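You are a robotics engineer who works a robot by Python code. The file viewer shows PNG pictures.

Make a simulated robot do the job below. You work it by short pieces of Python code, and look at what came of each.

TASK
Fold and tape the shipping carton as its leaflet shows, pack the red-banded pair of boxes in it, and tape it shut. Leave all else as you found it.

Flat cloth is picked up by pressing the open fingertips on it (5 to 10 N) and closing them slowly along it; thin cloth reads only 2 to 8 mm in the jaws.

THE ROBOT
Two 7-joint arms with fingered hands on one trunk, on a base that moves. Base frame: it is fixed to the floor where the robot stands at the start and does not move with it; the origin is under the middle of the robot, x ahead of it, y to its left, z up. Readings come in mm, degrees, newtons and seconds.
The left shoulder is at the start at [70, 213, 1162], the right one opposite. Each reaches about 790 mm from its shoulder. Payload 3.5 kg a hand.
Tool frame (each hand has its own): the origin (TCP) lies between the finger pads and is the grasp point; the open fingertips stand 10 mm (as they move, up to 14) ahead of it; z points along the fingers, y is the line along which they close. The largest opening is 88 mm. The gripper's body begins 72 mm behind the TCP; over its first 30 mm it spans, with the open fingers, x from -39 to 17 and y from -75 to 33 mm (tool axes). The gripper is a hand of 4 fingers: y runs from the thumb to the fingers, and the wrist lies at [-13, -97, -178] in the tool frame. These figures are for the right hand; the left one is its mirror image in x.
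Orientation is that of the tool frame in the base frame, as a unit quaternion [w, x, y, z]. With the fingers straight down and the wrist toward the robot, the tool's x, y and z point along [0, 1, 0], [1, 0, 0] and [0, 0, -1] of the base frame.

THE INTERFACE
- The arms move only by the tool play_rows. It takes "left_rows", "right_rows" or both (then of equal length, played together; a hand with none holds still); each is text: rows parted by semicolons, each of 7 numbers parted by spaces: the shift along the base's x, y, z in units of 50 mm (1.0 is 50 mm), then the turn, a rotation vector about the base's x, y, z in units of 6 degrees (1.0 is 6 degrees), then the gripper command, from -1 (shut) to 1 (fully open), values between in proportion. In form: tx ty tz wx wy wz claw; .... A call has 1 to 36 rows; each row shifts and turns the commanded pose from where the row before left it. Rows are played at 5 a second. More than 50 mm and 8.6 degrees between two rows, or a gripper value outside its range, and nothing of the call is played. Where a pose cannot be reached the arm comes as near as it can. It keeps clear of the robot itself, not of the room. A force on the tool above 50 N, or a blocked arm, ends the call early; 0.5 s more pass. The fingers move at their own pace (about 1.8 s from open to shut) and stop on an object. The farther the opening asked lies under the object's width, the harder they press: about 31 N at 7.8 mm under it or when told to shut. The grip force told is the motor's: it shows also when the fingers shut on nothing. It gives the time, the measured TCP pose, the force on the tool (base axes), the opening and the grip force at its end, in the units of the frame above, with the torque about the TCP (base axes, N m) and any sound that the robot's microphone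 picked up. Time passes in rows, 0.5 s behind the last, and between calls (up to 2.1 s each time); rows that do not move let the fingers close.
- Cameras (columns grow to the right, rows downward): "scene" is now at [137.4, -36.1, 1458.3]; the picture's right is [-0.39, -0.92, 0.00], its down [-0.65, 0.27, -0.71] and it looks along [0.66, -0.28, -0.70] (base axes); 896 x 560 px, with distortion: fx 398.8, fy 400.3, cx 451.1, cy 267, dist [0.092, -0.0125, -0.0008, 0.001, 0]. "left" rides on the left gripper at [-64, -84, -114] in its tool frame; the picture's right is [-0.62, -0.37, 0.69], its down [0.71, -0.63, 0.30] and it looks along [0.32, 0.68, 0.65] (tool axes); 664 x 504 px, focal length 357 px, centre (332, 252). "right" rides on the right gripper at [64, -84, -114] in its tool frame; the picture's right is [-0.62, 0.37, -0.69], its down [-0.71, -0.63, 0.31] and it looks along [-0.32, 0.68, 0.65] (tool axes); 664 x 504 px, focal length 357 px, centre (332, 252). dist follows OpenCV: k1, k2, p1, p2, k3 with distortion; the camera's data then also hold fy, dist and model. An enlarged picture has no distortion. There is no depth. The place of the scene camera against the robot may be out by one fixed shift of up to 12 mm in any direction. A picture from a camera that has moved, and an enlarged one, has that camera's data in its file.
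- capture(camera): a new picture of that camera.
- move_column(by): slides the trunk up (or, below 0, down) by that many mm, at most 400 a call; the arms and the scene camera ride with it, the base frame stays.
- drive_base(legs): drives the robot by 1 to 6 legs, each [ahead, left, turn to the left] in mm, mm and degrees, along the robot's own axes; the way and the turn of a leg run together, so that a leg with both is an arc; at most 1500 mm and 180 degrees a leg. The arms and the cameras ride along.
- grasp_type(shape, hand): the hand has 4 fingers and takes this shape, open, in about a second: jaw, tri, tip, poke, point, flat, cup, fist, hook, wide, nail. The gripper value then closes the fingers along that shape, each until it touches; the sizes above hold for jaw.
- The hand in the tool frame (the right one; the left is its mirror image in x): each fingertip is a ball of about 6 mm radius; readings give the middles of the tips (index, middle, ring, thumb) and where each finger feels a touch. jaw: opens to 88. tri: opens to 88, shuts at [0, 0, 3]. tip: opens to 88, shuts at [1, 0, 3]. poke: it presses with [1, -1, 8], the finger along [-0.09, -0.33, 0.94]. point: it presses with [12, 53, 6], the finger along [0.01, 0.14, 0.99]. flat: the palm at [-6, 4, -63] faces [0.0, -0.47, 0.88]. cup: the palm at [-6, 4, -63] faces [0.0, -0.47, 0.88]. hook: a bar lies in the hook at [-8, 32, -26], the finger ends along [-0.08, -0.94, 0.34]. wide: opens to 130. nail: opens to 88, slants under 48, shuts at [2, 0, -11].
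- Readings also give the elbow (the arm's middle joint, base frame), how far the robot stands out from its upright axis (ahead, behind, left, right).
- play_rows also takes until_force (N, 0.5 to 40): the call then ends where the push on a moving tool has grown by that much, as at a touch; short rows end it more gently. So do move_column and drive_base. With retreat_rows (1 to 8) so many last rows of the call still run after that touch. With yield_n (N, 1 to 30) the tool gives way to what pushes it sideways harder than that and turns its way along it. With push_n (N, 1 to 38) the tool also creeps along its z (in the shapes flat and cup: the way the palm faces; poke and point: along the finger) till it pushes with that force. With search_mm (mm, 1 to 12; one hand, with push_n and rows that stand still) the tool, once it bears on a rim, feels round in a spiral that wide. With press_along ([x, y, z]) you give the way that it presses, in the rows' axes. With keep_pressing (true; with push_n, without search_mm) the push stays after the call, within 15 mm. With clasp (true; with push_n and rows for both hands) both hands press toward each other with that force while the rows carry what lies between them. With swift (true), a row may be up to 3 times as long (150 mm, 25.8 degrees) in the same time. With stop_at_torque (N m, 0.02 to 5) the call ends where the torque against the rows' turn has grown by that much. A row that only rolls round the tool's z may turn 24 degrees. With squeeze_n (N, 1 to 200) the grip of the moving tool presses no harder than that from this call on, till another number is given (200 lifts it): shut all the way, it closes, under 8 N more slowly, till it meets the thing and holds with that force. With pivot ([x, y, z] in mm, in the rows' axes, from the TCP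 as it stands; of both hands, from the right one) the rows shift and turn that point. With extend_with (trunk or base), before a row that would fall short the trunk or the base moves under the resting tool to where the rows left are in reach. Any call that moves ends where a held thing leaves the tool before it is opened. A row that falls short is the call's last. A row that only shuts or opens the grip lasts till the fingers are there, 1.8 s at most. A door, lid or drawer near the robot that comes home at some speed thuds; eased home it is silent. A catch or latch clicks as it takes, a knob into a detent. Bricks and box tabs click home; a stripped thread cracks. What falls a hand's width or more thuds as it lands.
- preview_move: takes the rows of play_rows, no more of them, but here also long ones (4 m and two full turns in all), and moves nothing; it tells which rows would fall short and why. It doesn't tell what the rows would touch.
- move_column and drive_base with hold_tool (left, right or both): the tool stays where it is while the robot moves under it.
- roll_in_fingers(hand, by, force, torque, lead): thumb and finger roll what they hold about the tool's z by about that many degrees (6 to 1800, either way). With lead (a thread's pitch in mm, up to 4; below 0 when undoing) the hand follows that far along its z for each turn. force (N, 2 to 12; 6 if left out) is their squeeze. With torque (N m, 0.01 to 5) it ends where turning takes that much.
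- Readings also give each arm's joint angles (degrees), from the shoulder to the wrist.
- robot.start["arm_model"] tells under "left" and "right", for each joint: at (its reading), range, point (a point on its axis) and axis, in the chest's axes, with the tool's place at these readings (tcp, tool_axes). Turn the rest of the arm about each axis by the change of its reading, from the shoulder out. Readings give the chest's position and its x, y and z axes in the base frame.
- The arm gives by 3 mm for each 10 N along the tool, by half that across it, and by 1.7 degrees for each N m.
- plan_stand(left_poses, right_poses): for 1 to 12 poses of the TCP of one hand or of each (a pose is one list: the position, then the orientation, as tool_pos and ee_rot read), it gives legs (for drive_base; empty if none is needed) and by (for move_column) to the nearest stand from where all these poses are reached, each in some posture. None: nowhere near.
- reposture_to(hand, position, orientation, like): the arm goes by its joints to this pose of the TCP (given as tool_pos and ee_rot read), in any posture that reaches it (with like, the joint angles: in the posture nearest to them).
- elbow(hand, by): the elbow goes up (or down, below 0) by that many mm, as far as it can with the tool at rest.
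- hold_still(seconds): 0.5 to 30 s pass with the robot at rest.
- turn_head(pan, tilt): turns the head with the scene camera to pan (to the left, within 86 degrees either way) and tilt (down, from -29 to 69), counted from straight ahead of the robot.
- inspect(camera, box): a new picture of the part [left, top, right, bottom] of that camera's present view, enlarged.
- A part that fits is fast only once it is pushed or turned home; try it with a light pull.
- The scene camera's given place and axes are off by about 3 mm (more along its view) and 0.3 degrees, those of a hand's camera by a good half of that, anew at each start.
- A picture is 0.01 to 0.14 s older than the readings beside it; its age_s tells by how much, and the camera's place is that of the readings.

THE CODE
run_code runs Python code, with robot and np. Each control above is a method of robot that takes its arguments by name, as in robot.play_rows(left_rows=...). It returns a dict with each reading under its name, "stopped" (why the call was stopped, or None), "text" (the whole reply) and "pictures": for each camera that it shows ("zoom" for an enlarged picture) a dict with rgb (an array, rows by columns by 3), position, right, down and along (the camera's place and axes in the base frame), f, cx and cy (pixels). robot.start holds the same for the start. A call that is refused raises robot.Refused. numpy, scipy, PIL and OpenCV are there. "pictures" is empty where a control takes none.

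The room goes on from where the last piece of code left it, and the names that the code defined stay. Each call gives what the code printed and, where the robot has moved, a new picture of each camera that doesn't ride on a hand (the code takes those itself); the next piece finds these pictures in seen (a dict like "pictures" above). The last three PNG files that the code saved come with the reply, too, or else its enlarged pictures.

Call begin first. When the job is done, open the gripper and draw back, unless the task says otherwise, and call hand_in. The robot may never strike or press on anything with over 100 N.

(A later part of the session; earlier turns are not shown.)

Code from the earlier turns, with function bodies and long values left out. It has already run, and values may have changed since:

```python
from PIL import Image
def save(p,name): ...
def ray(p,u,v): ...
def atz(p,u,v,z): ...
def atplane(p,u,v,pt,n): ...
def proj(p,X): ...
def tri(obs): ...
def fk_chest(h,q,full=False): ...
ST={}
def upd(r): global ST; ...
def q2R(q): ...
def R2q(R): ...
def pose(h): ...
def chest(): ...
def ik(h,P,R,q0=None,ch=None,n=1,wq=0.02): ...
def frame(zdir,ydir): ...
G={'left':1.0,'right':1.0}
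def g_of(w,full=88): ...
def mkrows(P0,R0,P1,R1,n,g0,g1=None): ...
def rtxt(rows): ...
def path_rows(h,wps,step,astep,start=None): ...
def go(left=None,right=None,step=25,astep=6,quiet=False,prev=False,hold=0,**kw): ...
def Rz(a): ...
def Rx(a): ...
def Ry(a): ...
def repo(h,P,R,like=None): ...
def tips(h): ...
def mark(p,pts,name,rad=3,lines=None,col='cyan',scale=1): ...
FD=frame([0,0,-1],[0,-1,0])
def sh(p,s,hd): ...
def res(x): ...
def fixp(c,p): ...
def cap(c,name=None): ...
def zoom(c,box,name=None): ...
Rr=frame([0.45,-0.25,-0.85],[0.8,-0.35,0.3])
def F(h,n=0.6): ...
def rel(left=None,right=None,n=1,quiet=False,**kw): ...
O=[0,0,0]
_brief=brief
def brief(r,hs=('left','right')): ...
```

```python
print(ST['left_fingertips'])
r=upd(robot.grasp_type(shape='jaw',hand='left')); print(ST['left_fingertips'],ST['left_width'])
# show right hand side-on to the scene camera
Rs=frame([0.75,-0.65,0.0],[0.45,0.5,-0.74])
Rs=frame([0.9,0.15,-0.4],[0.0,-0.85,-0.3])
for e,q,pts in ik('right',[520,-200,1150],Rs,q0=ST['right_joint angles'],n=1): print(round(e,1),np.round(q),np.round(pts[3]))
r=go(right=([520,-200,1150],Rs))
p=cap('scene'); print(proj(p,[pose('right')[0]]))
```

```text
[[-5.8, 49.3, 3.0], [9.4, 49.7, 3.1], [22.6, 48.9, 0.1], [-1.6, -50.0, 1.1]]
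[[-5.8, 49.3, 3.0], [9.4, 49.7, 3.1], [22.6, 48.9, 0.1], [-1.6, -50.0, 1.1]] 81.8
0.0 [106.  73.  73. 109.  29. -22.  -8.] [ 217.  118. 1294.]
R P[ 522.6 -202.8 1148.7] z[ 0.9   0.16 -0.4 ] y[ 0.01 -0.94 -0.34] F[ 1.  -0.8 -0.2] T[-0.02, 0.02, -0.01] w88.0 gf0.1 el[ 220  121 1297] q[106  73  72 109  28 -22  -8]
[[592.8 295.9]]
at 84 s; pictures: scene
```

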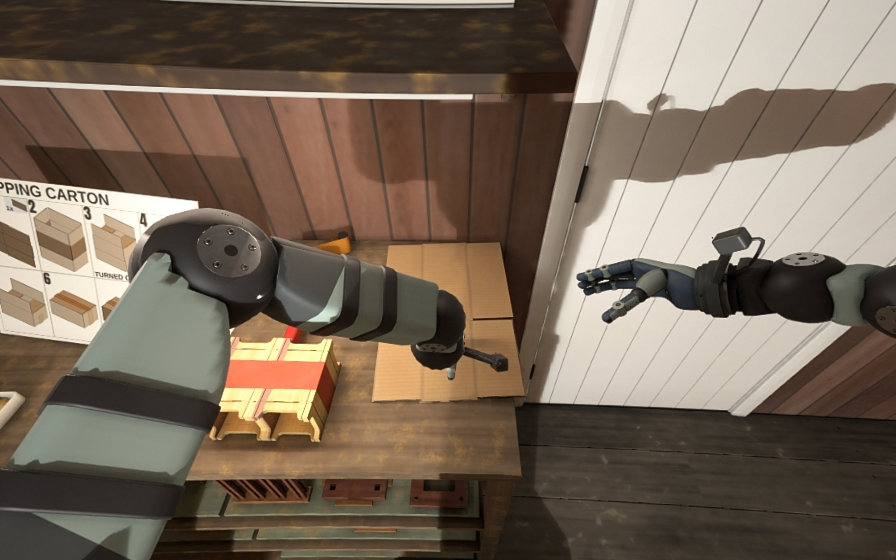

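```python
S=cap('scene'); P=np.array([520,-200,1150.]); v=S['position']-P; v/=np.linalg.norm(v)
zz=np.array([0.9,0.15,-0.4]); zz-=v*(zz@v); Rs=frame(zz,np.cross(zz,v)); 
r=go(right=(P,Rs))
def shape(h,s):
    r=upd(robot.grasp_type(shape=s,hand=h)); G[h]=1.0; return r
def grip(h,g,**kw):
    return rel(**{h:[(O,O,g,1),(O,O,g,1)]},quiet=True,**kw)
def handshot(h='right'):
    P,R=pose(h); p=cap('scene'); u,v=proj(p,[P+R@np.array([0,10,-45])])[0]
    z=zoom('scene',[u-75,v-60,u+75,v+60])
    lines=[(P+R@np.array([0,y,-100]),P+R@np.array([0,y,0])) for y in (-50,0,50)]+[(P+R@np.array([0,-50,zz]),P+R@np.array([0,50,zz])) for zz in (-100,-50,0)]
    mark(z,tips(h),'t.png',lines=lines); return np.asarray(Image.open('t.png').crop((120,0,776,563)).resize((437,375)))
ims=[]
for s,g in [('jaw',1),('jaw',-0.5),('jaw',-1),('wide',1),('flat',1),('flat',-1),('hook',1),('hook',-1),('fist',1),('fist',-1),('cup',1),('nail',-0.6)]:
    if ST['right_shape']!=s: shape('right',s)
    if g!=1: grip('right',g)
    print(s,g,ST['right_fingertips'],ST['right_width']); ims.append(handshot())
shape('right','jaw')
import os; os.remove('t.png')
Image.fromarray(np.vstack([np.hstack(ims[i:i+4]) for i in (0,4,8)])).save('a.png')
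```

```text
R P[ 517.7 -197.4 1149.8] z[ 0.87  0.08 -0.48] y[ 0.35 -0.79  0.51] F[-0.1 -0.2 -0.3] T[-0.01, 0.0, 0.01] w88.0 gf0.0 el[ 218  120 1263] q[ 94  74  66 102 -12 -38 -51]
jaw 1 [[5.2, 48.4, 1.9], [-9.2, 49.2, 3.1], [-23.6, 50.0, -0.2], [0.4, -50.2, 0.8]] 88.0
jaw -0.5 [[5.5, 16.2, 3.2], [-9.5, 16.7, 2.8], [-23.6, 17.8, -0.2], [-0.2, -16.7, 1.6]] 22.4
jaw -1 [[5.0, -1.2, 3.3], [-9.3, 1.8, 2.9], [-22.9, 3.1, -0.3], [-0.6, 1.9, 0.6]] 0.2
wide 1 [[5.8, 67.9, -9.9], [-10.3, 68.1, -8.4], [-25.1, 68.6, -11.9], [-0.9, -65.0, -8.5]] 123.3
flat 1 [[10.1, 80.0, -20.3], [-9.1, 86.6, -15.0], [-26.7, 80.1, -17.6], [46.1, 40.2, -39.1]] 80.4
flat -1 [[10.1, 80.0, -20.3], [-8.7, 85.2, -13.5], [-27.0, 82.3, -18.7], [34.1, 47.1, -39.4]] 80.4
hook 1 [[6.3, 31.4, -12.5], [-8.0, 32.8, -8.3], [-24.0, 29.2, -11.5], [40.2, 42.2, -35.7]] 40.2
hook -1 [[6.6, 1.8, -46.5], [-7.9, 2.1, -45.6], [-23.2, 0.4, -48.3], [35.2, 44.4, -35.8]] 0.0
fist 1 [[4.8, -5.7, -46.9], [-8.6, -5.6, -46.3], [-21.6, -9.2, -47.0], [17.4, 17.2, -16.9]] 0.0
fist -1 [[4.9, -5.3, -49.1], [-8.1, -5.8, -47.9], [-20.7, -7.9, -51.9], [17.2, 15.1, -15.3]] 80.3
cup 1 [[15.6, 78.5, -18.3], [-8.5, 85.7, -12.0], [-30.9, 77.1, -14.9], [44.6, 33.4, -28.2]] 47.9
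nail -0.6 [[2.1, 14.8, -9.9], [-7.2, -2.5, -39.5], [-21.1, -6.3, -46.4], [1.1, -15.2, -11.6]] 16.7
at 131 s; pictures: scene, a.png
```

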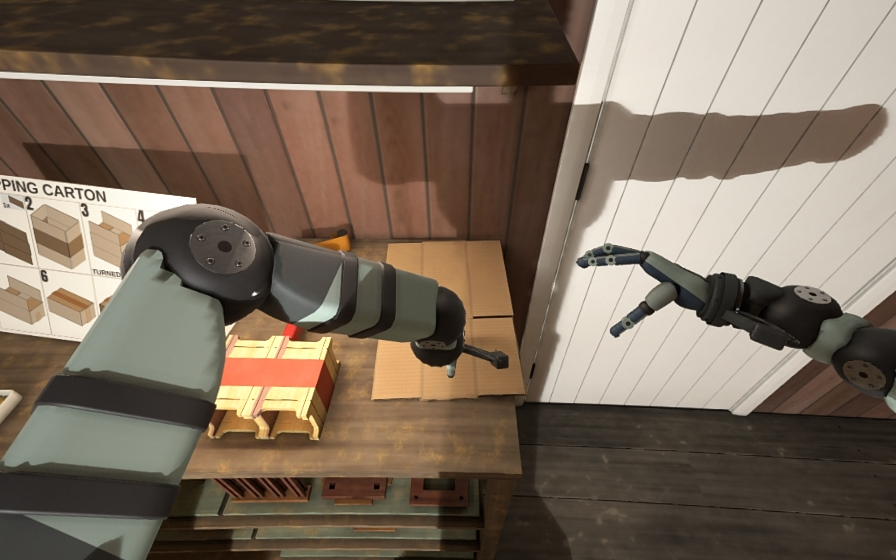

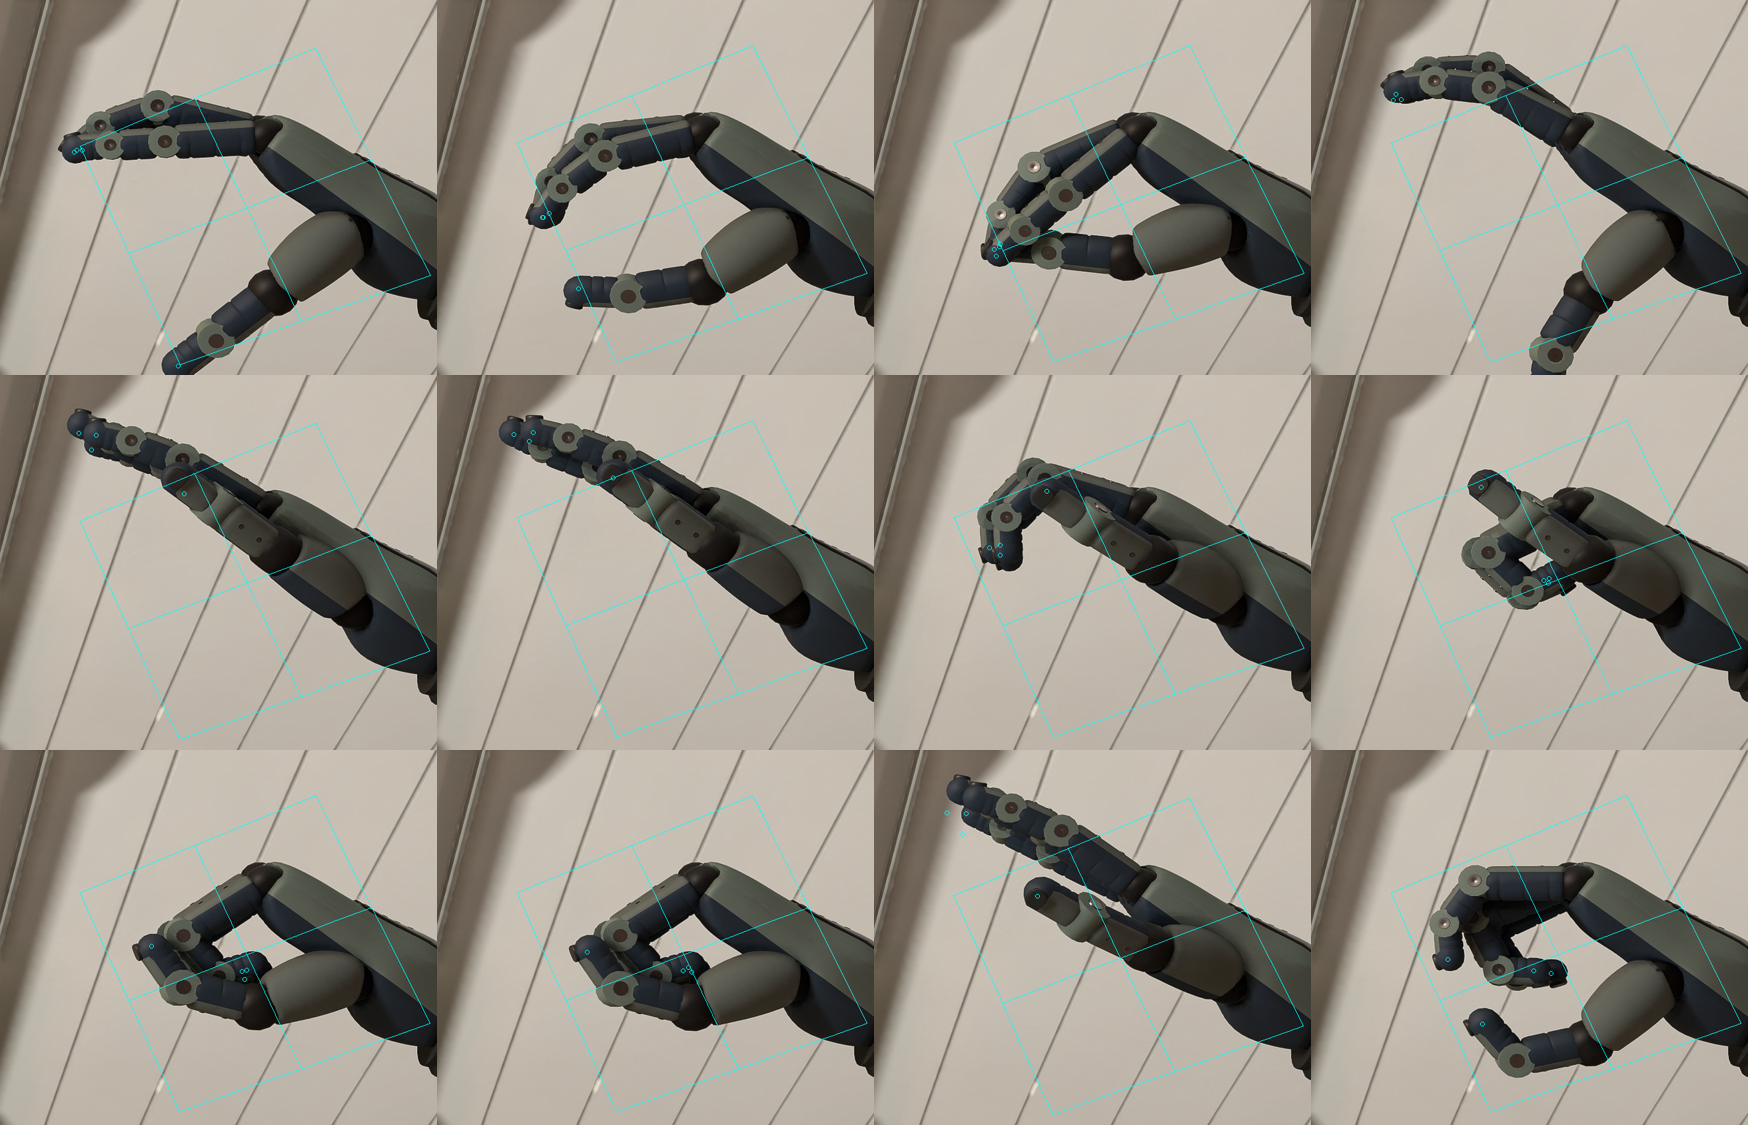

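```python
r=go(right=([470,-200,1050],Rr),quiet=True)
shape('left','flat'); print(ST['left_fingertips'])
r=go(left=([718,-280,900],FD),quiet=True)
r=rel(left=([0,0,-25],O),n=10,until_force=4); print(ST['left_fingertips'])
r=rel(left=[([0,0,-1.0],O,None,1),(O,O,None,2)])
r=rel(left=[([-3,30,0],O,None,5),(O,O,None,2)])
```

```text
[[-8.7, 75.6, -14.7], [9.1, 86.5, -13.8], [27.1, 79.5, -17.5], [-42.1, 43.1, -38.1]]
STOPPED: stopped in row 10 (left hand): the force on the tool changed by as much as was asked; the commanded pose now lies on the row's line, as far along as the tool got
L P[ 716.7 -281.1  879.6] z[-0.01 -0.02 -1.  ] y[-0.   -1.    0.02] F[0.4 0.6 1.7] T[-0.19, -0.01, 0.03] w0.1 gf0.0 el[ 877  -63 1272] q[96 -5 40 74 38 20 -6]
  | left_touch: [-, [9.3, 90.6, -13.3], -, -]
  | stopped in row 10 (left hand): the force on the tool changed by as much as was asked; the commanded pose now lies on the row's line, as far along as the tool got
[[-9.3, 80.4, -18.7], [7.7, 89.8, -17.1], [27.7, 82.3, -19.5], [-35.1, 48.0, -39.7]]
L P[ 716.5 -281.2  878.6] z[-0.   -0.02 -1.  ] y[ 0.   -1.    0.02] F[-0.6 -0.3  3.3] T[-0.33, 0.01, 0.04] w0.1 gf0.1 el[ 874  -63 1274] q[95 -5 40 74 38 21 -6]
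  | left_mean force: [0.78, 0.29, 3.69]
  | left_touch: [-, [8.9, 90.0, -13.0], -, -]
  | right_mean force: [0.09, 0.24, -0.08]
L P[ 714.3 -251.8  879.4] z[-0.01 -0.02 -1.  ] y[-0.   -1.    0.02] F[ 0.6 -1.3  3.2] T[-0.23, -0.01, -0.04] w0.1 gf0.1 el[ 880  -67 1282] q[97 -4 42 82 41 25 -1]
  | left_mean force: [0.13, -1.29, 2.35]
  | left_touch: [-, [9.0, 89.8, -13.1], -, -]
  | right_mean force: [-0.17, -0.14, 0.22]
at 143 s; pictures: scene
```

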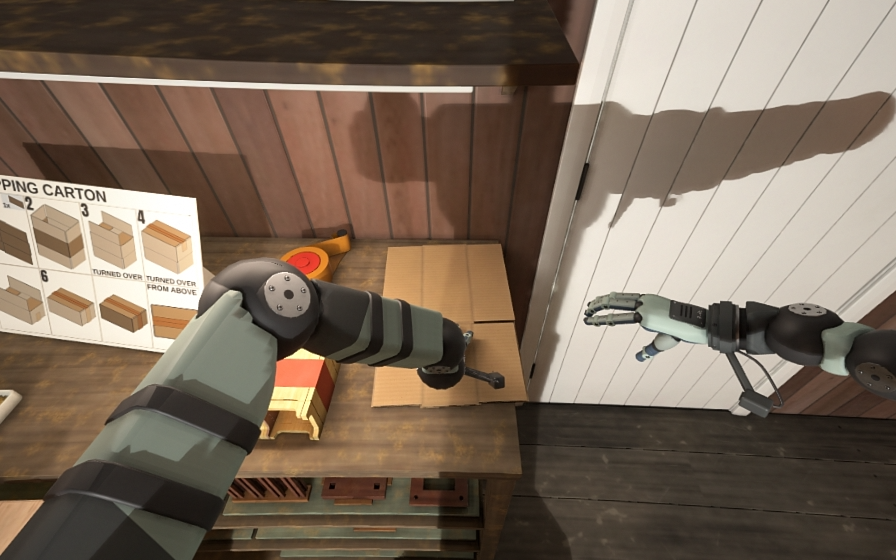

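```python
r=rel(left=[([0,0,-5],O,None,2),(O,O,None,2)]); print(ST['left_fingertips'])
r=rel(left=[([-3,45,0],O,None,6),(O,O,None,2)]); print(ST['left_fingertips'])
```

```text
L P[ 714.1 -250.2  875.8] z[-0.01 -0.03 -1.  ] y[-0.   -1.    0.03] F[-0.5  1.   6.6] T[-0.6, -0.06, 0.02] w0.1 gf0.1 el[ 878  -65 1278] q[96 -5 41 82 41 26 -1]
  | left_mean force: [0.51, 0.93, 7.17]
  | left_touch: [[-10.2, 80.0, -13.7], [8.8, 90.3, -14.7], -, -]
  | right_mean force: [0.02, -0.14, 0.11]
[[-10.3, 80.2, -20.5], [8.7, 89.7, -18.2], [27.7, 82.3, -19.5], [-35.1, 48.0, -39.7]]
L P[ 712.4 -209.   876.6] z[-0.   -0.03 -1.  ] y[-0.   -1.    0.03] F[-0.1 -3.8  6.8] T[-0.53, -0.04, -0.04] w0.1 gf0.0 el[ 871  -65 1285] q[98 -5 43 92 46 32  7]
  | left_mean force: [-0.15, -2.68, 6.39]
  | left_touch: [-, [8.6, 90.0, -12.6], -, -]
  | right_mean force: [0.0, 0.04, 0.07]
[[-10.1, 80.7, -19.9], [9.0, 90.8, -17.2], [26.5, 82.4, -21.4], [-35.1, 48.0, -39.7]]
at 146 s; pictures: scene
```

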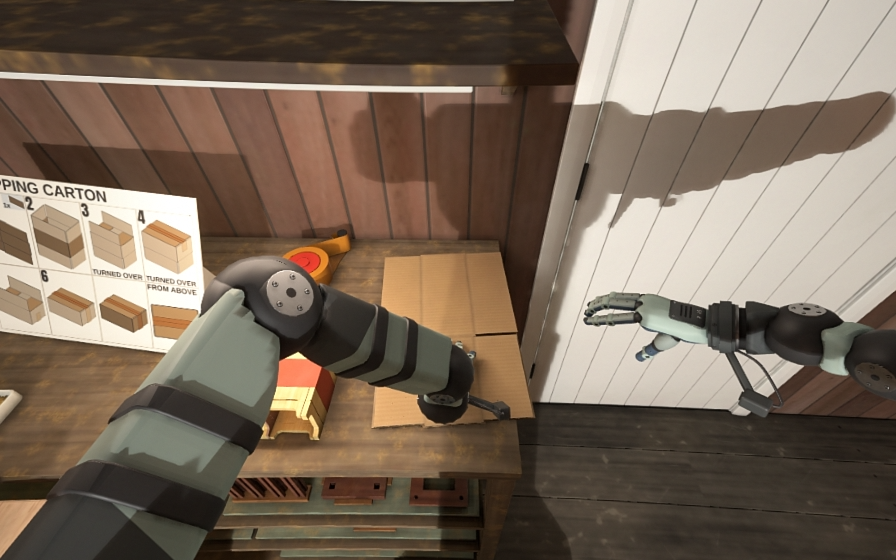

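```python
r=rel(left=[([0,0,-2],O,None,1),([-12,50,0],[0,0,-6],None,8),(O,O,None,2)])
r=rel(left=([0,0,50],O),n=3,quiet=True)
shape('left','jaw')
r=go(left=([900,-120,1100],FD),quiet=True)
S=cap('scene'); Z=zoom('scene',[345,240,565,490],'a.png')
```

```text
L P[ 700.  -161.4  875.5] z[-0.01 -0.04 -1.  ] y[-0.1  -0.99  0.04] F[ 2.7 -2.6 10.3] T[-0.85, 0.03, 0.16] w0.1 gf0.2 el[ 867  -63 1290] q[ 98  -6  43 101  48  39  11]
  | left_mean force: [1.36, -3.22, 9.65]
  | left_touch: [-, [9.4, 88.6, -13.1], -, -]
  | right_mean force: [-0.19, -0.01, -0.63]
at 155 s; pictures: scene, a.png
```

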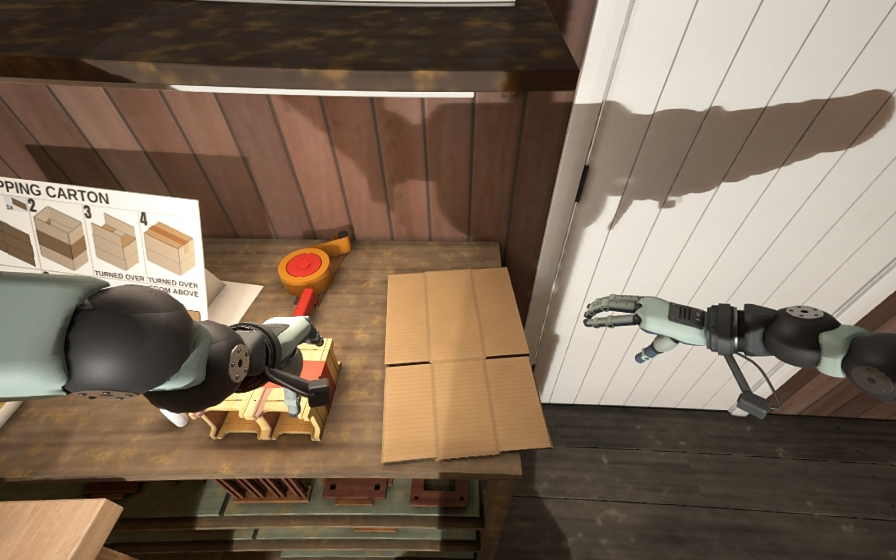

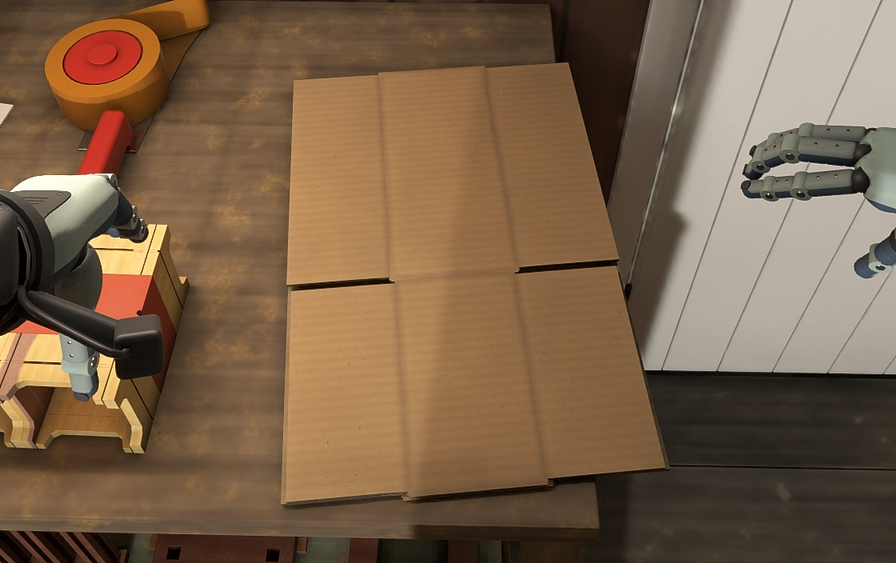

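```python
pts={n:atz(Z,u,v,z) for n,(u,v,z) in dict(rl=(293,80,887.5),rr=(568,63,887.5),ml=(287,286,894),mr=(617,260,894),fl=(286,500,887.5),fr=(664,467,887.5),fbl=(407,499,887.5),fbr=(548,487,887.5),tc=(599,529,880),tr=(551,4,880),tm=(596,482,880)).items()}
for k,v in pts.items(): print(k,v)
upd(robot.turn_head(pan=0,tilt=69)); Sd=cap('scene','a.png'); upd(robot.turn_head(pan=0,tilt=45))
def ypr(yaw,pitch,up=[0,0,1]):
    z=np.array([np.cos(np.radians(yaw))*np.cos(np.radians(pitch)),np.sin(np.radians(yaw))*np.cos(np.radians(pitch)),-np.sin(np.radians(pitch))]); return frame(z,up)
C0=Rz(-90)
for base in [(708,300),(640,260)]:
 for hz in [1200,1120]:
  for yaw in [-20,-35]:
    s=ik('right',[600,-380,905],ypr(yaw,10),q0=[30,40,20,60,0,-40,-90],ch=(np.array([*base,hz]),C0),n=3)
    print(base,hz,yaw,[(round(e),np.round(q).astype(int).tolist()) for e,q,p in s])
```

```text
rl [ 862.5 -490.2  887.5]
rr [ 582.  -513.6  887.5]
ml [ 840.5 -249.7  894. ]
mr [ 565.6 -273.8  894. ]
fl [823.  -83.4 887.5]
fr [ 554.2 -105.3  887.5]
fbl [738.2 -83.8 887.5]
fbr [638.7 -91.7 887.5]
tc [604.8 -66.2 880. ]
tr [ 590.1 -613.3  880. ]
tm [603.1 -97.8 880. ]
(708, 300) 1200 -20 [(55, [54, 11, 124, 11, 0, -78, -126]), (55, [60, 2, -57, 11, 0, 90, 54]), (55, [54, 11, 124, 11, 0, -78, -126])]
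(708, 300) 1200 -35 [(27, [51, 9, 132, 11, 0, -74, -134]), (269, [168, 145, -13, 107, 10, -25, 170]), (54, [57, 11, 145, 4, 54, -70, 170])]
(708, 300) 1120 -20 [(27, [60, 12, 123, 11, 0, -81, -119]), (61, [65, 14, 145, 4, 69, -66, 170]), (188, [-64, 138, -145, 92, -30, -8, -74])]
(708, 300) 1120 -35 [(0, [54, 13, 127, 21, -14, -70, -116]), (0, [61, 3, -51, 4, 17, 83, 67]), (81, [38, -2, -145, 59, 74, 4, -170])]
(640, 260) 1200 -20 [(28, [52, 6, 123, 11, 0, -80, -130]), (28, [58, -4, -57, 11, 0, 91, 50]), (54, [55, 8, 145, 9, 61, -66, 170])]
(640, 260) 1200 -35 [(2, [49, 3, 133, 11, 0, -76, -139]), (25, [54, 5, 145, 4, 52, -72, 170]), (25, [54, 5, 145, 4, 52, -72, 170])]
(640, 260) 1120 -20 [(0, [56, 9, 122, 18, -8, -79, -117]), (822, [168, 145, -145, 4, 82, 113, -170]), (176, [-64, 144, -145, 97, -32, -1, -74])]
(640, 260) 1120 -35 [(0, [49, 19, 104, 45, -44, -46, -99]), (0, [52, 14, 92, 32, -61, -42, -82]), (73, [33, -10, -145, 68, 76, 8, -170])]
at 160 s; pictures: scene, a.png
```

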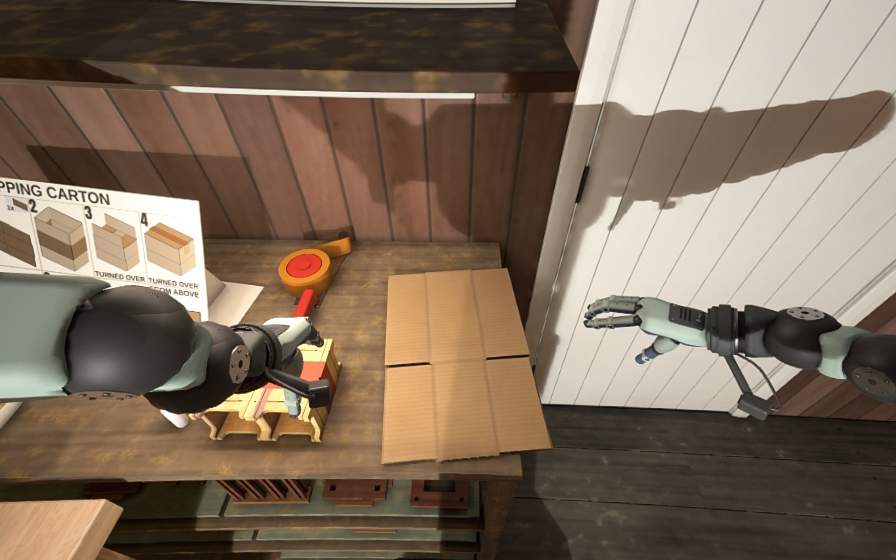

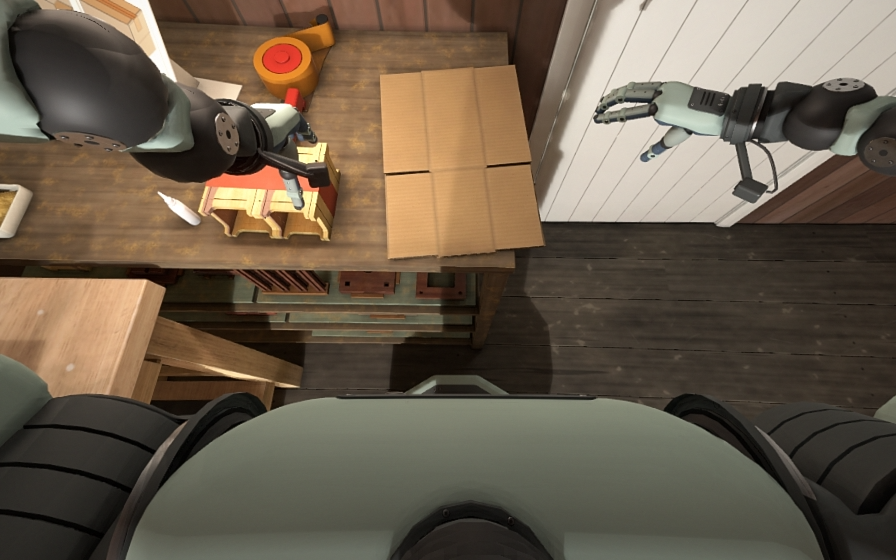

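```python
print('base nose',atz(Sd,460,376,250),atz(Sd,460,376,100),'leg',atz(Sd,478,348,0))
def drive_to(x,y,hd,**kw):
    x0,y0,h0=ST['robot x, y, heading']; d=Rz(-h0)@np.array([x-x0,y-y0,0]); legs=[]
    if np.hypot(d[0],d[1])>3: legs.append([float(d[0]),float(d[1]),0])
    if abs(hd-h0)>0.7: legs.append([0,0,float(hd-h0)])
    r=upd(robot.drive_base(legs=legs,**kw)); print('base',r['robot x, y, heading'],r['stopped'],'chest',r['chest position']); return r
def column_to(z,**kw):
    r=upd(robot.move_column(by=float(z-ST['chest position'][2]),**kw)); print('chest',r['chest position'],r['stopped']); return r
r=go(left=([880,-140,1150],FD),right=([430,-150,1100],Rr),quiet=True)
drive_to(590,245,-72); column_to(1190); brief(ST)
for yaw in [-15,-25]:
    s=ik('right',[600,-380,905],ypr(yaw,10),q0=ST['right_joint angles'],n=3)
    print(yaw,[(round(e),np.round(q).astype(int).tolist()) for e,q,p in s])
upd(robot.turn_head(pan=-5,tilt=45))
```

```text
base nose [689.   47.6 250. ] [685.8  31.6 100. ] leg [614.1 -80.9   0. ]
base [590.0, 240.5, -72.1] None chest [586.3, 240.6, 1267.7]
chest [587.1, 241.4, 1191.2] None
L P[ 886.5 -120.1 1072.8] z[ 0.  0. -1.] y[ 0.31 -0.95  0.  ] F[0.1 0.4 0.7] T[0.0, -0.04, -0.02] w82.0 gf0.1 el[1008  158 1394] q[150  37  48 134  58   5   0]
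R P[ 463.2 -269.7 1022.7] z[ 0.51 -0.1  -0.85] y[ 0.85 -0.07  0.52] F[ 0.4  0.6 -0.2] T[0.02, -0.06, 0.03] w82.0 gf0.0 el[ 139  -14 1194] q[ 124   88   49  108   23  -40 -115]
-15 [(0, [37, 27, 132, 37, -15, -76, -118]), (0, [37, 27, 134, 39, -8, -76, -123]), (0, [40, 21, 128, 26, -37, -80, -98])]
-25 [(0, [34, 28, 120, 43, -49, -59, -98]), (68, [20, 4, -145, 71, 74, -10, -170]), (247, [-48, 145, 145, 117, -82, 3, -84])]
at 171 s; pictures: scene
```

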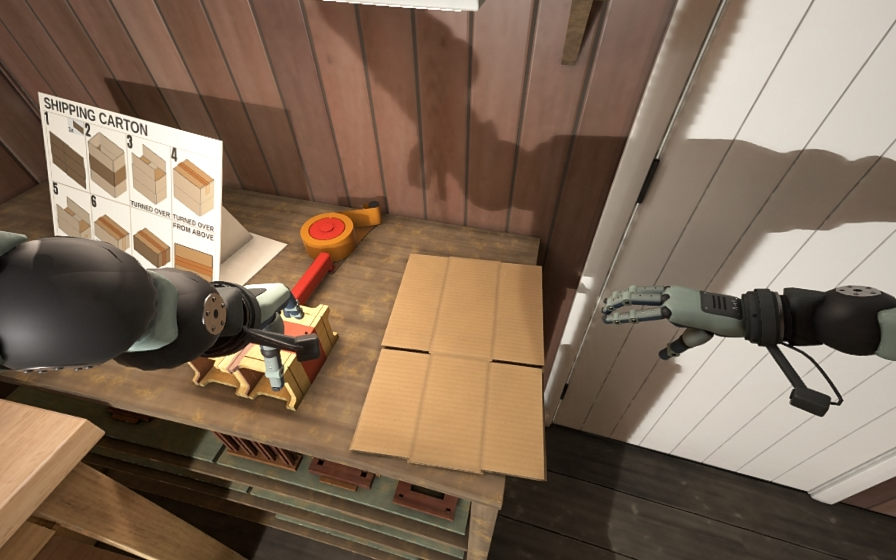

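```python
RW=ypr(-15,10)
def tcp_for(tip_w,R,tip_t): return np.array(tip_w,float)-R@np.array(tip_t,float)
G['right']=0.0
r=go(right=[([490,-340,960],RW),(tcp_for([535,-375,888],RW,[0,-28,1]),RW)])
RL=Rz(5+3)@FD
r=go(left=[([860,-250,1060],RL),([880,-345,960],RL),([875,-345,905],RL)])
print(tips('right'),tips('left'))
Ra=cap('right','a.png'); La=cap('left','b.png')
```

```text
R P[ 537.6 -376.   915.2] z[ 0.95 -0.26 -0.18] y[ 0.17 -0.05  0.98] F[-0.2  0.4  0.3] T[0.0, -0.01, 0.01] w43.5 gf0.1 el[358 -98 982] q[ 37  26 132  25 -52 -86 -82]
L P[ 876.  -346.6  903.1] z[ 0.    0.01 -1.  ] y[ 0.14 -0.99 -0.01] F[0.8 0.7 0. ] T[0.0, 0.01, 0.0] w82.0 gf0.1 el[ 933  -20 1253] q[106  10  43  72  31   3 -31]
[[ 544.  -373.4  940.8]
 [ 542.  -387.6  940.3]
 [ 534.9 -400.1  942.1]
 [ 534.5 -376.1  885.4]] [[ 876.6 -392.6  899.9]
 [ 891.  -394.1  900.3]
 [ 906.5 -392.5  902.3]
 [ 869.4 -297.   902.8]]
at 182 s; pictures: scene, a.png, b.png
```

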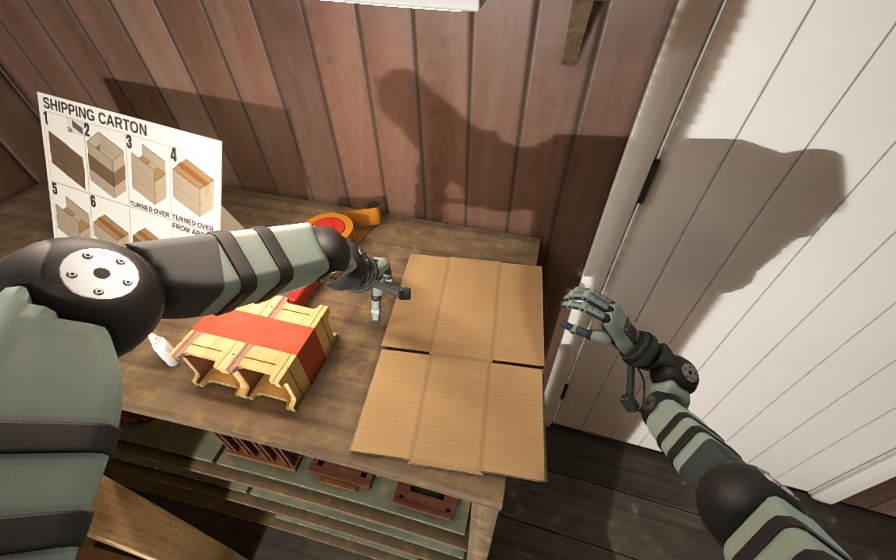

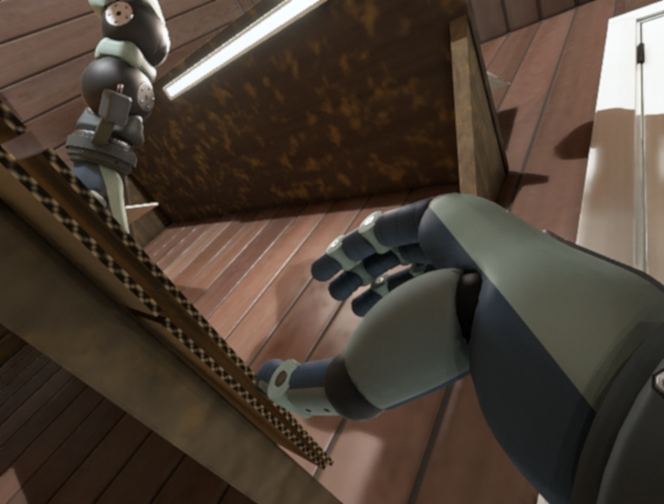

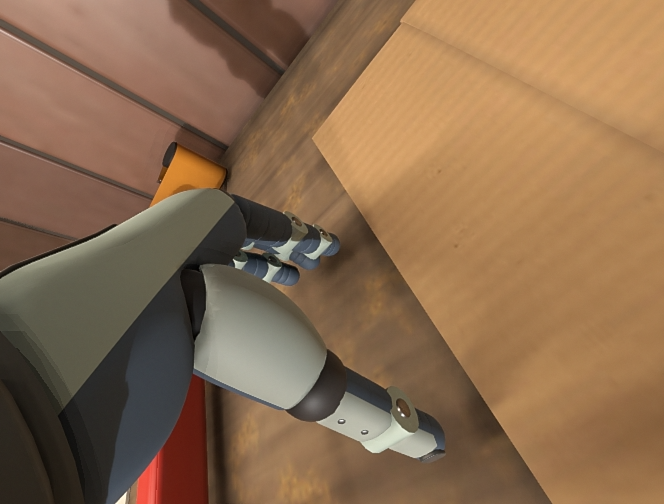

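```python
Rz3=zoom('right',[0,90,340,480],'a.png')
Sz3=zoom('scene',[490,255,610,385],'b.png')
r=rel(left=([0,0,-20],O),n=10,until_force=3); print(tips('left'))
```

```text
STOPPED: stopped in row 10 (left hand): the force on the tool changed by as much as was asked; the commanded pose now lies on the row's line, as far along as the tool got
L P[ 874.9 -346.1  889.7] z[ 0. -0. -1.] y[ 0.14 -0.99  0.  ] F[ 0.7 -0.4  1.5] T[-0.07, -0.02, 0.03] w82.3 gf0.2 el[ 931  -22 1243] q[104  10  42  71  29   5 -31]
  | left_touch: [-, [7.0, 52.2, 10.4], -, -]
  | stopped in row 10 (left hand): the force on the tool changed by as much as was asked; the commanded pose now lies on the row's line, as far along as the tool got
[[ 875.6 -392.2  887. ]
 [ 890.7 -394.6  886.1]
 [ 905.5 -392.   889.4]
 [ 868.2 -296.6  888.9]]
at 187 s; pictures: scene, a.png, b.png
```

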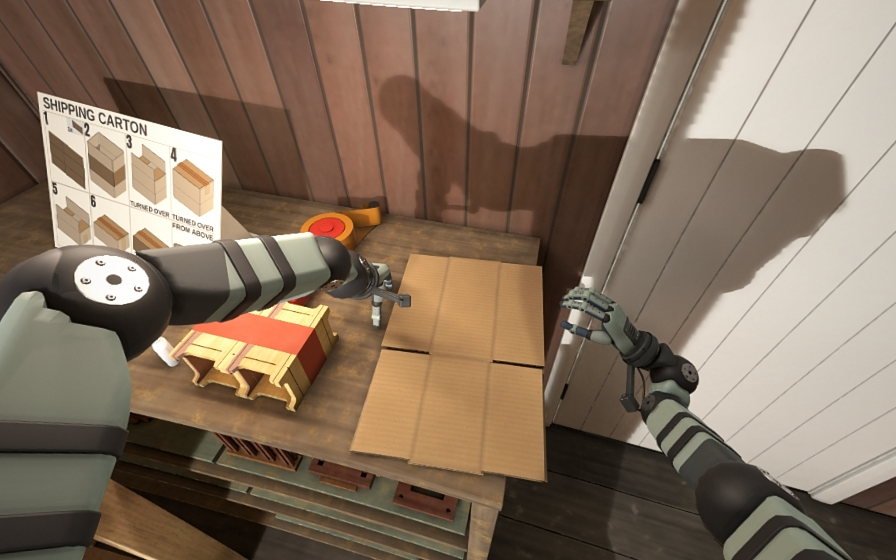

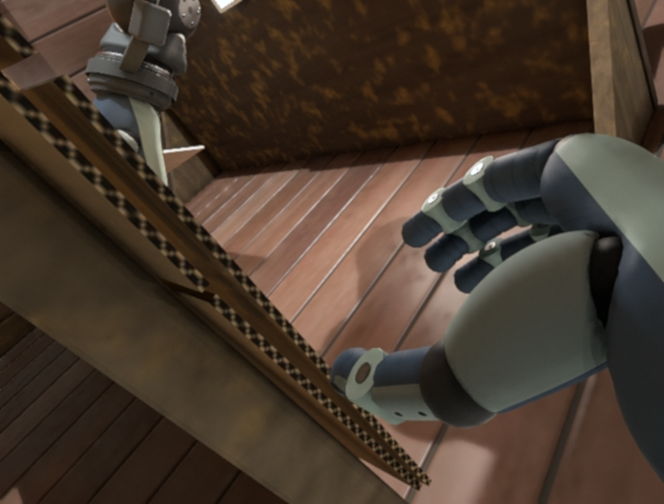

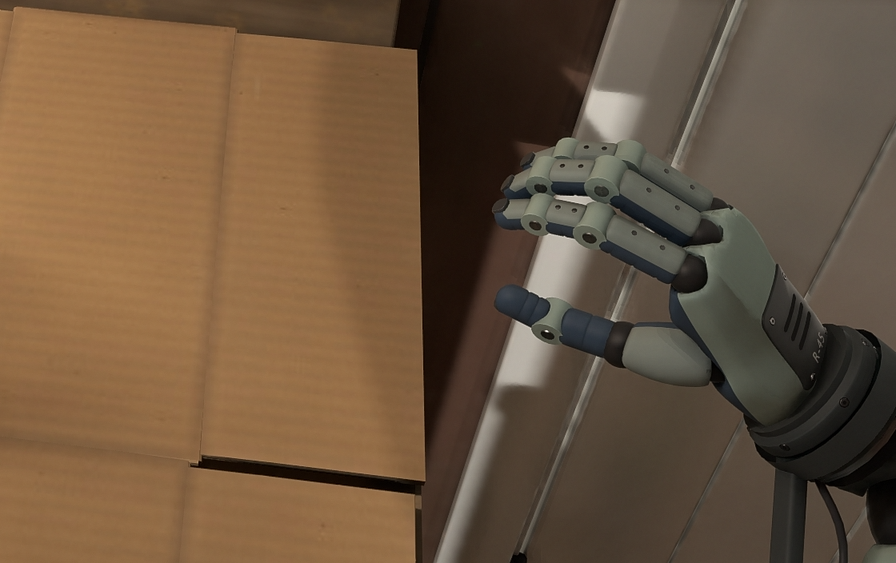

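```python
TZ=879.5
A,_=tri([(Rz3,66,75),(Sz3,425,481)]); B,_2=tri([(Rz3,432,480),(Sz3,417,50)]); print(A,_,B,_2)
print('thumb',tri([(Rz3,346,366),(Sz3,511,299)]),tips('right')[3])
print('index',tri([(Rz3,418,230),(Sz3,508,214)]),tips('right')[0])
n=np.cross(B-A,[0,0,1]); n/=np.linalg.norm(n)
for nm,(u,v) in dict(toplow=(53,82),bot_up=(8,78),botshort_up=(222,291),botshort_low=(212,301),botlong_up=(209,282),top_at=(262,290),toplow_at=(256,299)).items(): print(nm,atplane(Rz3,u,v,A,n),atplane(Rz3,u,v,A+[3,0,0],n))
print('left edge',atz(La,313,138,887.5),atz(La,548,500,891))
```

```text
[ 563.7 -274.7  892.6] [0.0, 0.0] [ 584.5 -505.9  893.8] [1.7, 1.7]
thumb (array([ 535.3, -372.1,  886.8]), [2.3, 2.3]) [ 534.7 -376.   885.6]
index (array([ 546.2, -371.5,  942.1]), [0.8, 0.8]) [ 544.3 -373.4  941. ]
toplow [ 563.7 -274.7  889.5] [ 566.7 -274.6  890.3]
bot_up [ 563.3 -270.2  883.3] [ 566.3 -270.   884. ]
botshort_up [ 569.7 -341.7  884.1] [ 572.9 -343.1  884.8]
botshort_low [ 569.7 -341.6  880.2] [ 572.9 -343.   880.8]
botlong_up [ 569.3 -336.6  883.3] [ 572.4 -337.9  884. ]
top_at [ 570.7 -352.   893. ] [ 573.8 -353.6  893.9]
toplow_at [ 570.7 -352.6  889.7] [ 573.9 -354.2  890.6]
left edge [ 863.7 -495.2  887.5] [ 844.1 -269.7  891. ]
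at 187 s; pictures: none, as the robot has not moved
```

```python
U=np.array([0.996,0.087,0]); V=np.array([0.087,-0.996,0]); UP=np.array([0,0,1.])
r=rel(left=[([0,0,2.0],O,None,1),(-15.5*U,O,None,3)])
r=rel(right=(26*U+[0,0,-1],O),n=4)
print(tips('right')[3])
r=rel(right=(12*U,O),n=12,until_force=2.5); print(tips('right')[3]); print(F('left'),ST['right_contact_force'])
z=zoom('right',[180,280,380,450],'a.png')
z=zoom('scene',[490,280,590,370],'b.png')
```

```text
L P[ 859.1 -348.8  891.5] z[ 0.  0. -1.] y[ 0.14 -0.99  0.  ] F[ 0.   0.1 -0.4] T[-0.05, 0.03, -0.01] w82.3 gf0.1 el[ 923  -25 1243] q[105   8  43  71  31   5 -30]
R P[ 564.  -372.8  913.9] z[ 0.95 -0.25 -0.17] y[ 0.17 -0.04  0.98] F[ 0.1 -0.4  0. ] T[0.02, -0.02, 0.05] w43.5 gf0.0 el[368 -96 980] q[ 38  24 128  26 -56 -82 -80]
[ 562.3 -372.3  885.7]
R P[ 575.6 -371.3  914.5] z[ 0.95 -0.25 -0.17] y[ 0.17 -0.04  0.98] F[-1.5 -0.3 -0.5] T[0.02, 0.03, -0.01] w44.4 gf0.1 el[373 -94 980] q[ 38  23 126  26 -57 -80 -80]
  | left_touch: [-, -, -, [-5.8, -50.5, -0.2]]
  | right_touch: [-, -, -, [0.1, -23.7, 4.2]]
[ 574.2 -371.1  885.3]
[1.1 0.1 1. ] [-0.6, -0.4, -0.7]
at 194 s; pictures: scene, a.png, b.png
```

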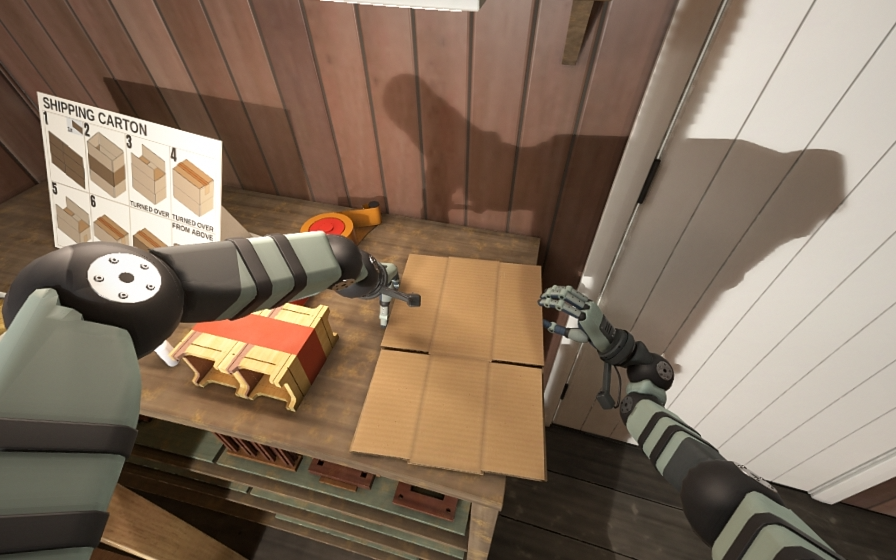

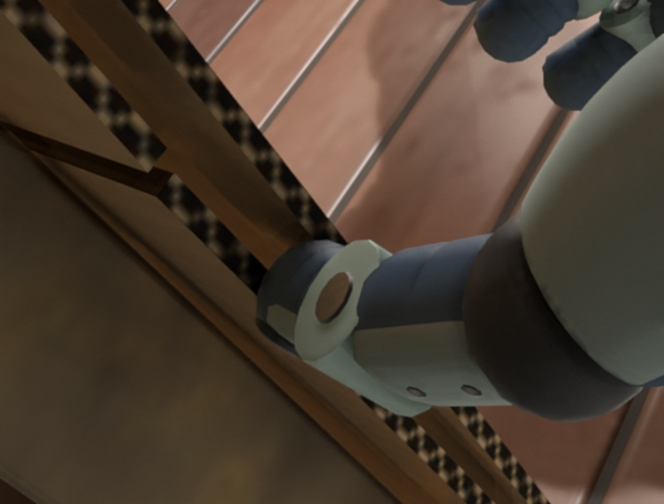

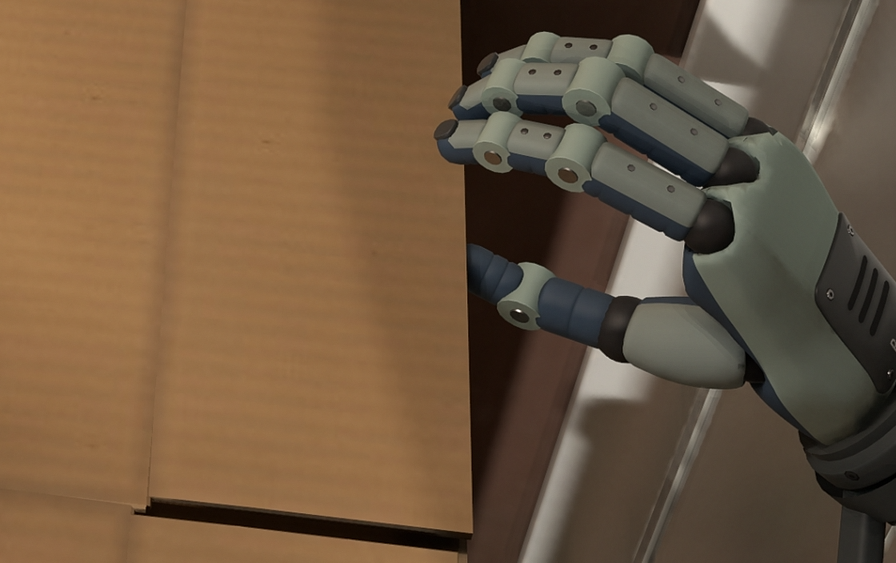

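```python
def touch(h):
    for l in ST['text'].split('\n'):
        if l.startswith(h+'_touch'): return l
    return h+' no touch'
for d in [(2,2.5),(3,2.5),(4,1),(4,0)]:
    r=rel(right=(d[0]*U+d[1]*UP,O),n=3,until_force=8,quiet=True); print(tips('right')[3],ST['right_contact_force'],touch('right'),touch('left'))
    if r['stopped']: break
z=zoom('right',[130,230,380,450],'a.png')
z=zoom('scene',[490,280,590,370],'b.png')
```

```text
[ 575.2 -371.9  887.5] [-1.8, -0.5, 0.7] right_touch: [-, -, -, [0.9, -26.5, 7.0]] left_touch: [[-10.3, 49.4, -0.5], -, -, [-4.9, -48.6, -0.2]]
[ 574.7 -373.   890.8] [-3.4, -0.2, -0.7] right_touch: [-, -, -, [0.6, -28.2, 6.7]] left_touch: [[-10.1, 46.8, -1.1], -, -, [-4.2, -46.9, 0.4]]
[ 577.7 -372.   890.7] [-5.4, -1.0, -1.1] right_touch: [-, -, -, [-0.7, -28.4, 5.3]] left_touch: [[-9.7, 41.1, -0.9], -, -, [-5.3, -46.6, 0.7]]
[ 581.9 -372.9  889.7] [-8.9, -1.1, -0.7] right_touch: [-, -, -, [0.4, -28.6, 5.7]] left_touch: [[-8.9, 42.2, -0.6], -, -, [-4.4, -47.0, 0.2]]
at 199 s; pictures: scene, a.png, b.png
```

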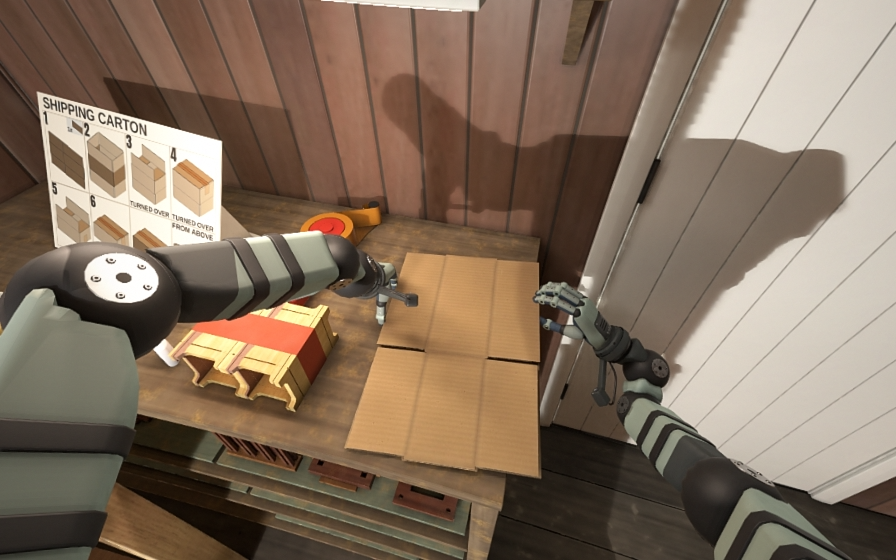

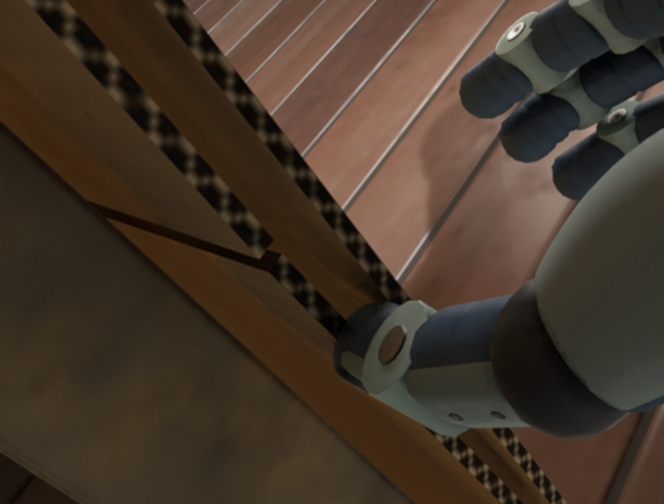

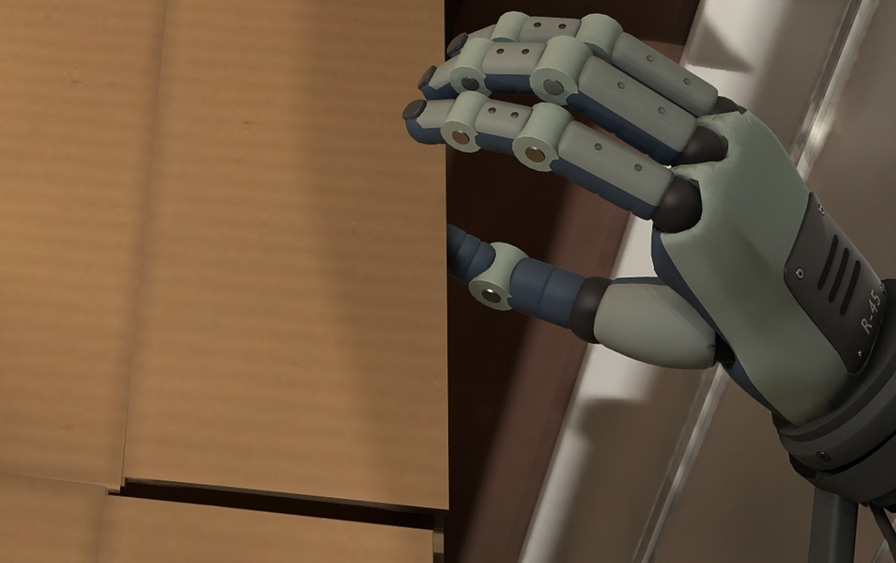

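```python
r=rel(right=[(-6*U-2*UP,O,None,2),(-16*U-3*UP,O,None,3)],quiet=True); print(tips('right')[3])
r=rel(left=[(6*U,O,None,1),(50*UP,O,None,3)],quiet=True)
RL2=Rx(-2.4)@Rz(5)@FD
r=go(left=[([720,-345,940],RL2),([715,-345,910],RL2)],quiet=True)
r=rel(left=([0,0,-14],O),n=7,until_force=6,quiet=True)
r=rel(left=[([0,0,-2.5],O,None,1),(O,O,None,2)])
Rz3=zoom('right',[0,90,340,480],'a.png')
Sz3=zoom('scene',[490,255,610,385],'b.png')
```

```text
[ 564.  -371.   887.7]
STOPPED: stopped in row 7 (left hand): the force on the tool changed by as much as was asked; the commanded pose now lies on the row's line, as far along as the tool got
L P[ 712.5 -344.7  901.5] z[-0.   -0.03 -1.  ] y[ 0.09 -1.    0.03] F[-0.1  0.8  2.6] T[0.12, 0.02, -0.02] w80.4 gf0.0 el[ 839  -47 1248] q[105  -8  48  71  39   9 -17]
  | left_touch: [-, -, -, [-1.6, -53.6, 6.6]]
  | stopped in row 7 (left hand): the force on the tool changed by as much as was asked; the commanded pose now lies on the row's line, as far along as the tool got
L P[ 713.4 -343.4  901.8] z[-0.   -0.03 -1.  ] y[ 0.09 -1.    0.03] F[-1.   2.5  6.6] T[0.22, 0.07, 0.01] w79.3 gf0.1 el[ 839  -49 1248] q[105  -8  48  71  39   9 -17]
  | left_mean force: [0.22, 2.49, 6.57]
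  | left_touch: [-, [8.9, 52.9, 9.7], -, [-2.9, -53.1, 5.6]]
  | right_mean force: [-0.3, 0.11, 0.12]
at 210 s; pictures: scene, a.png, b.png
```

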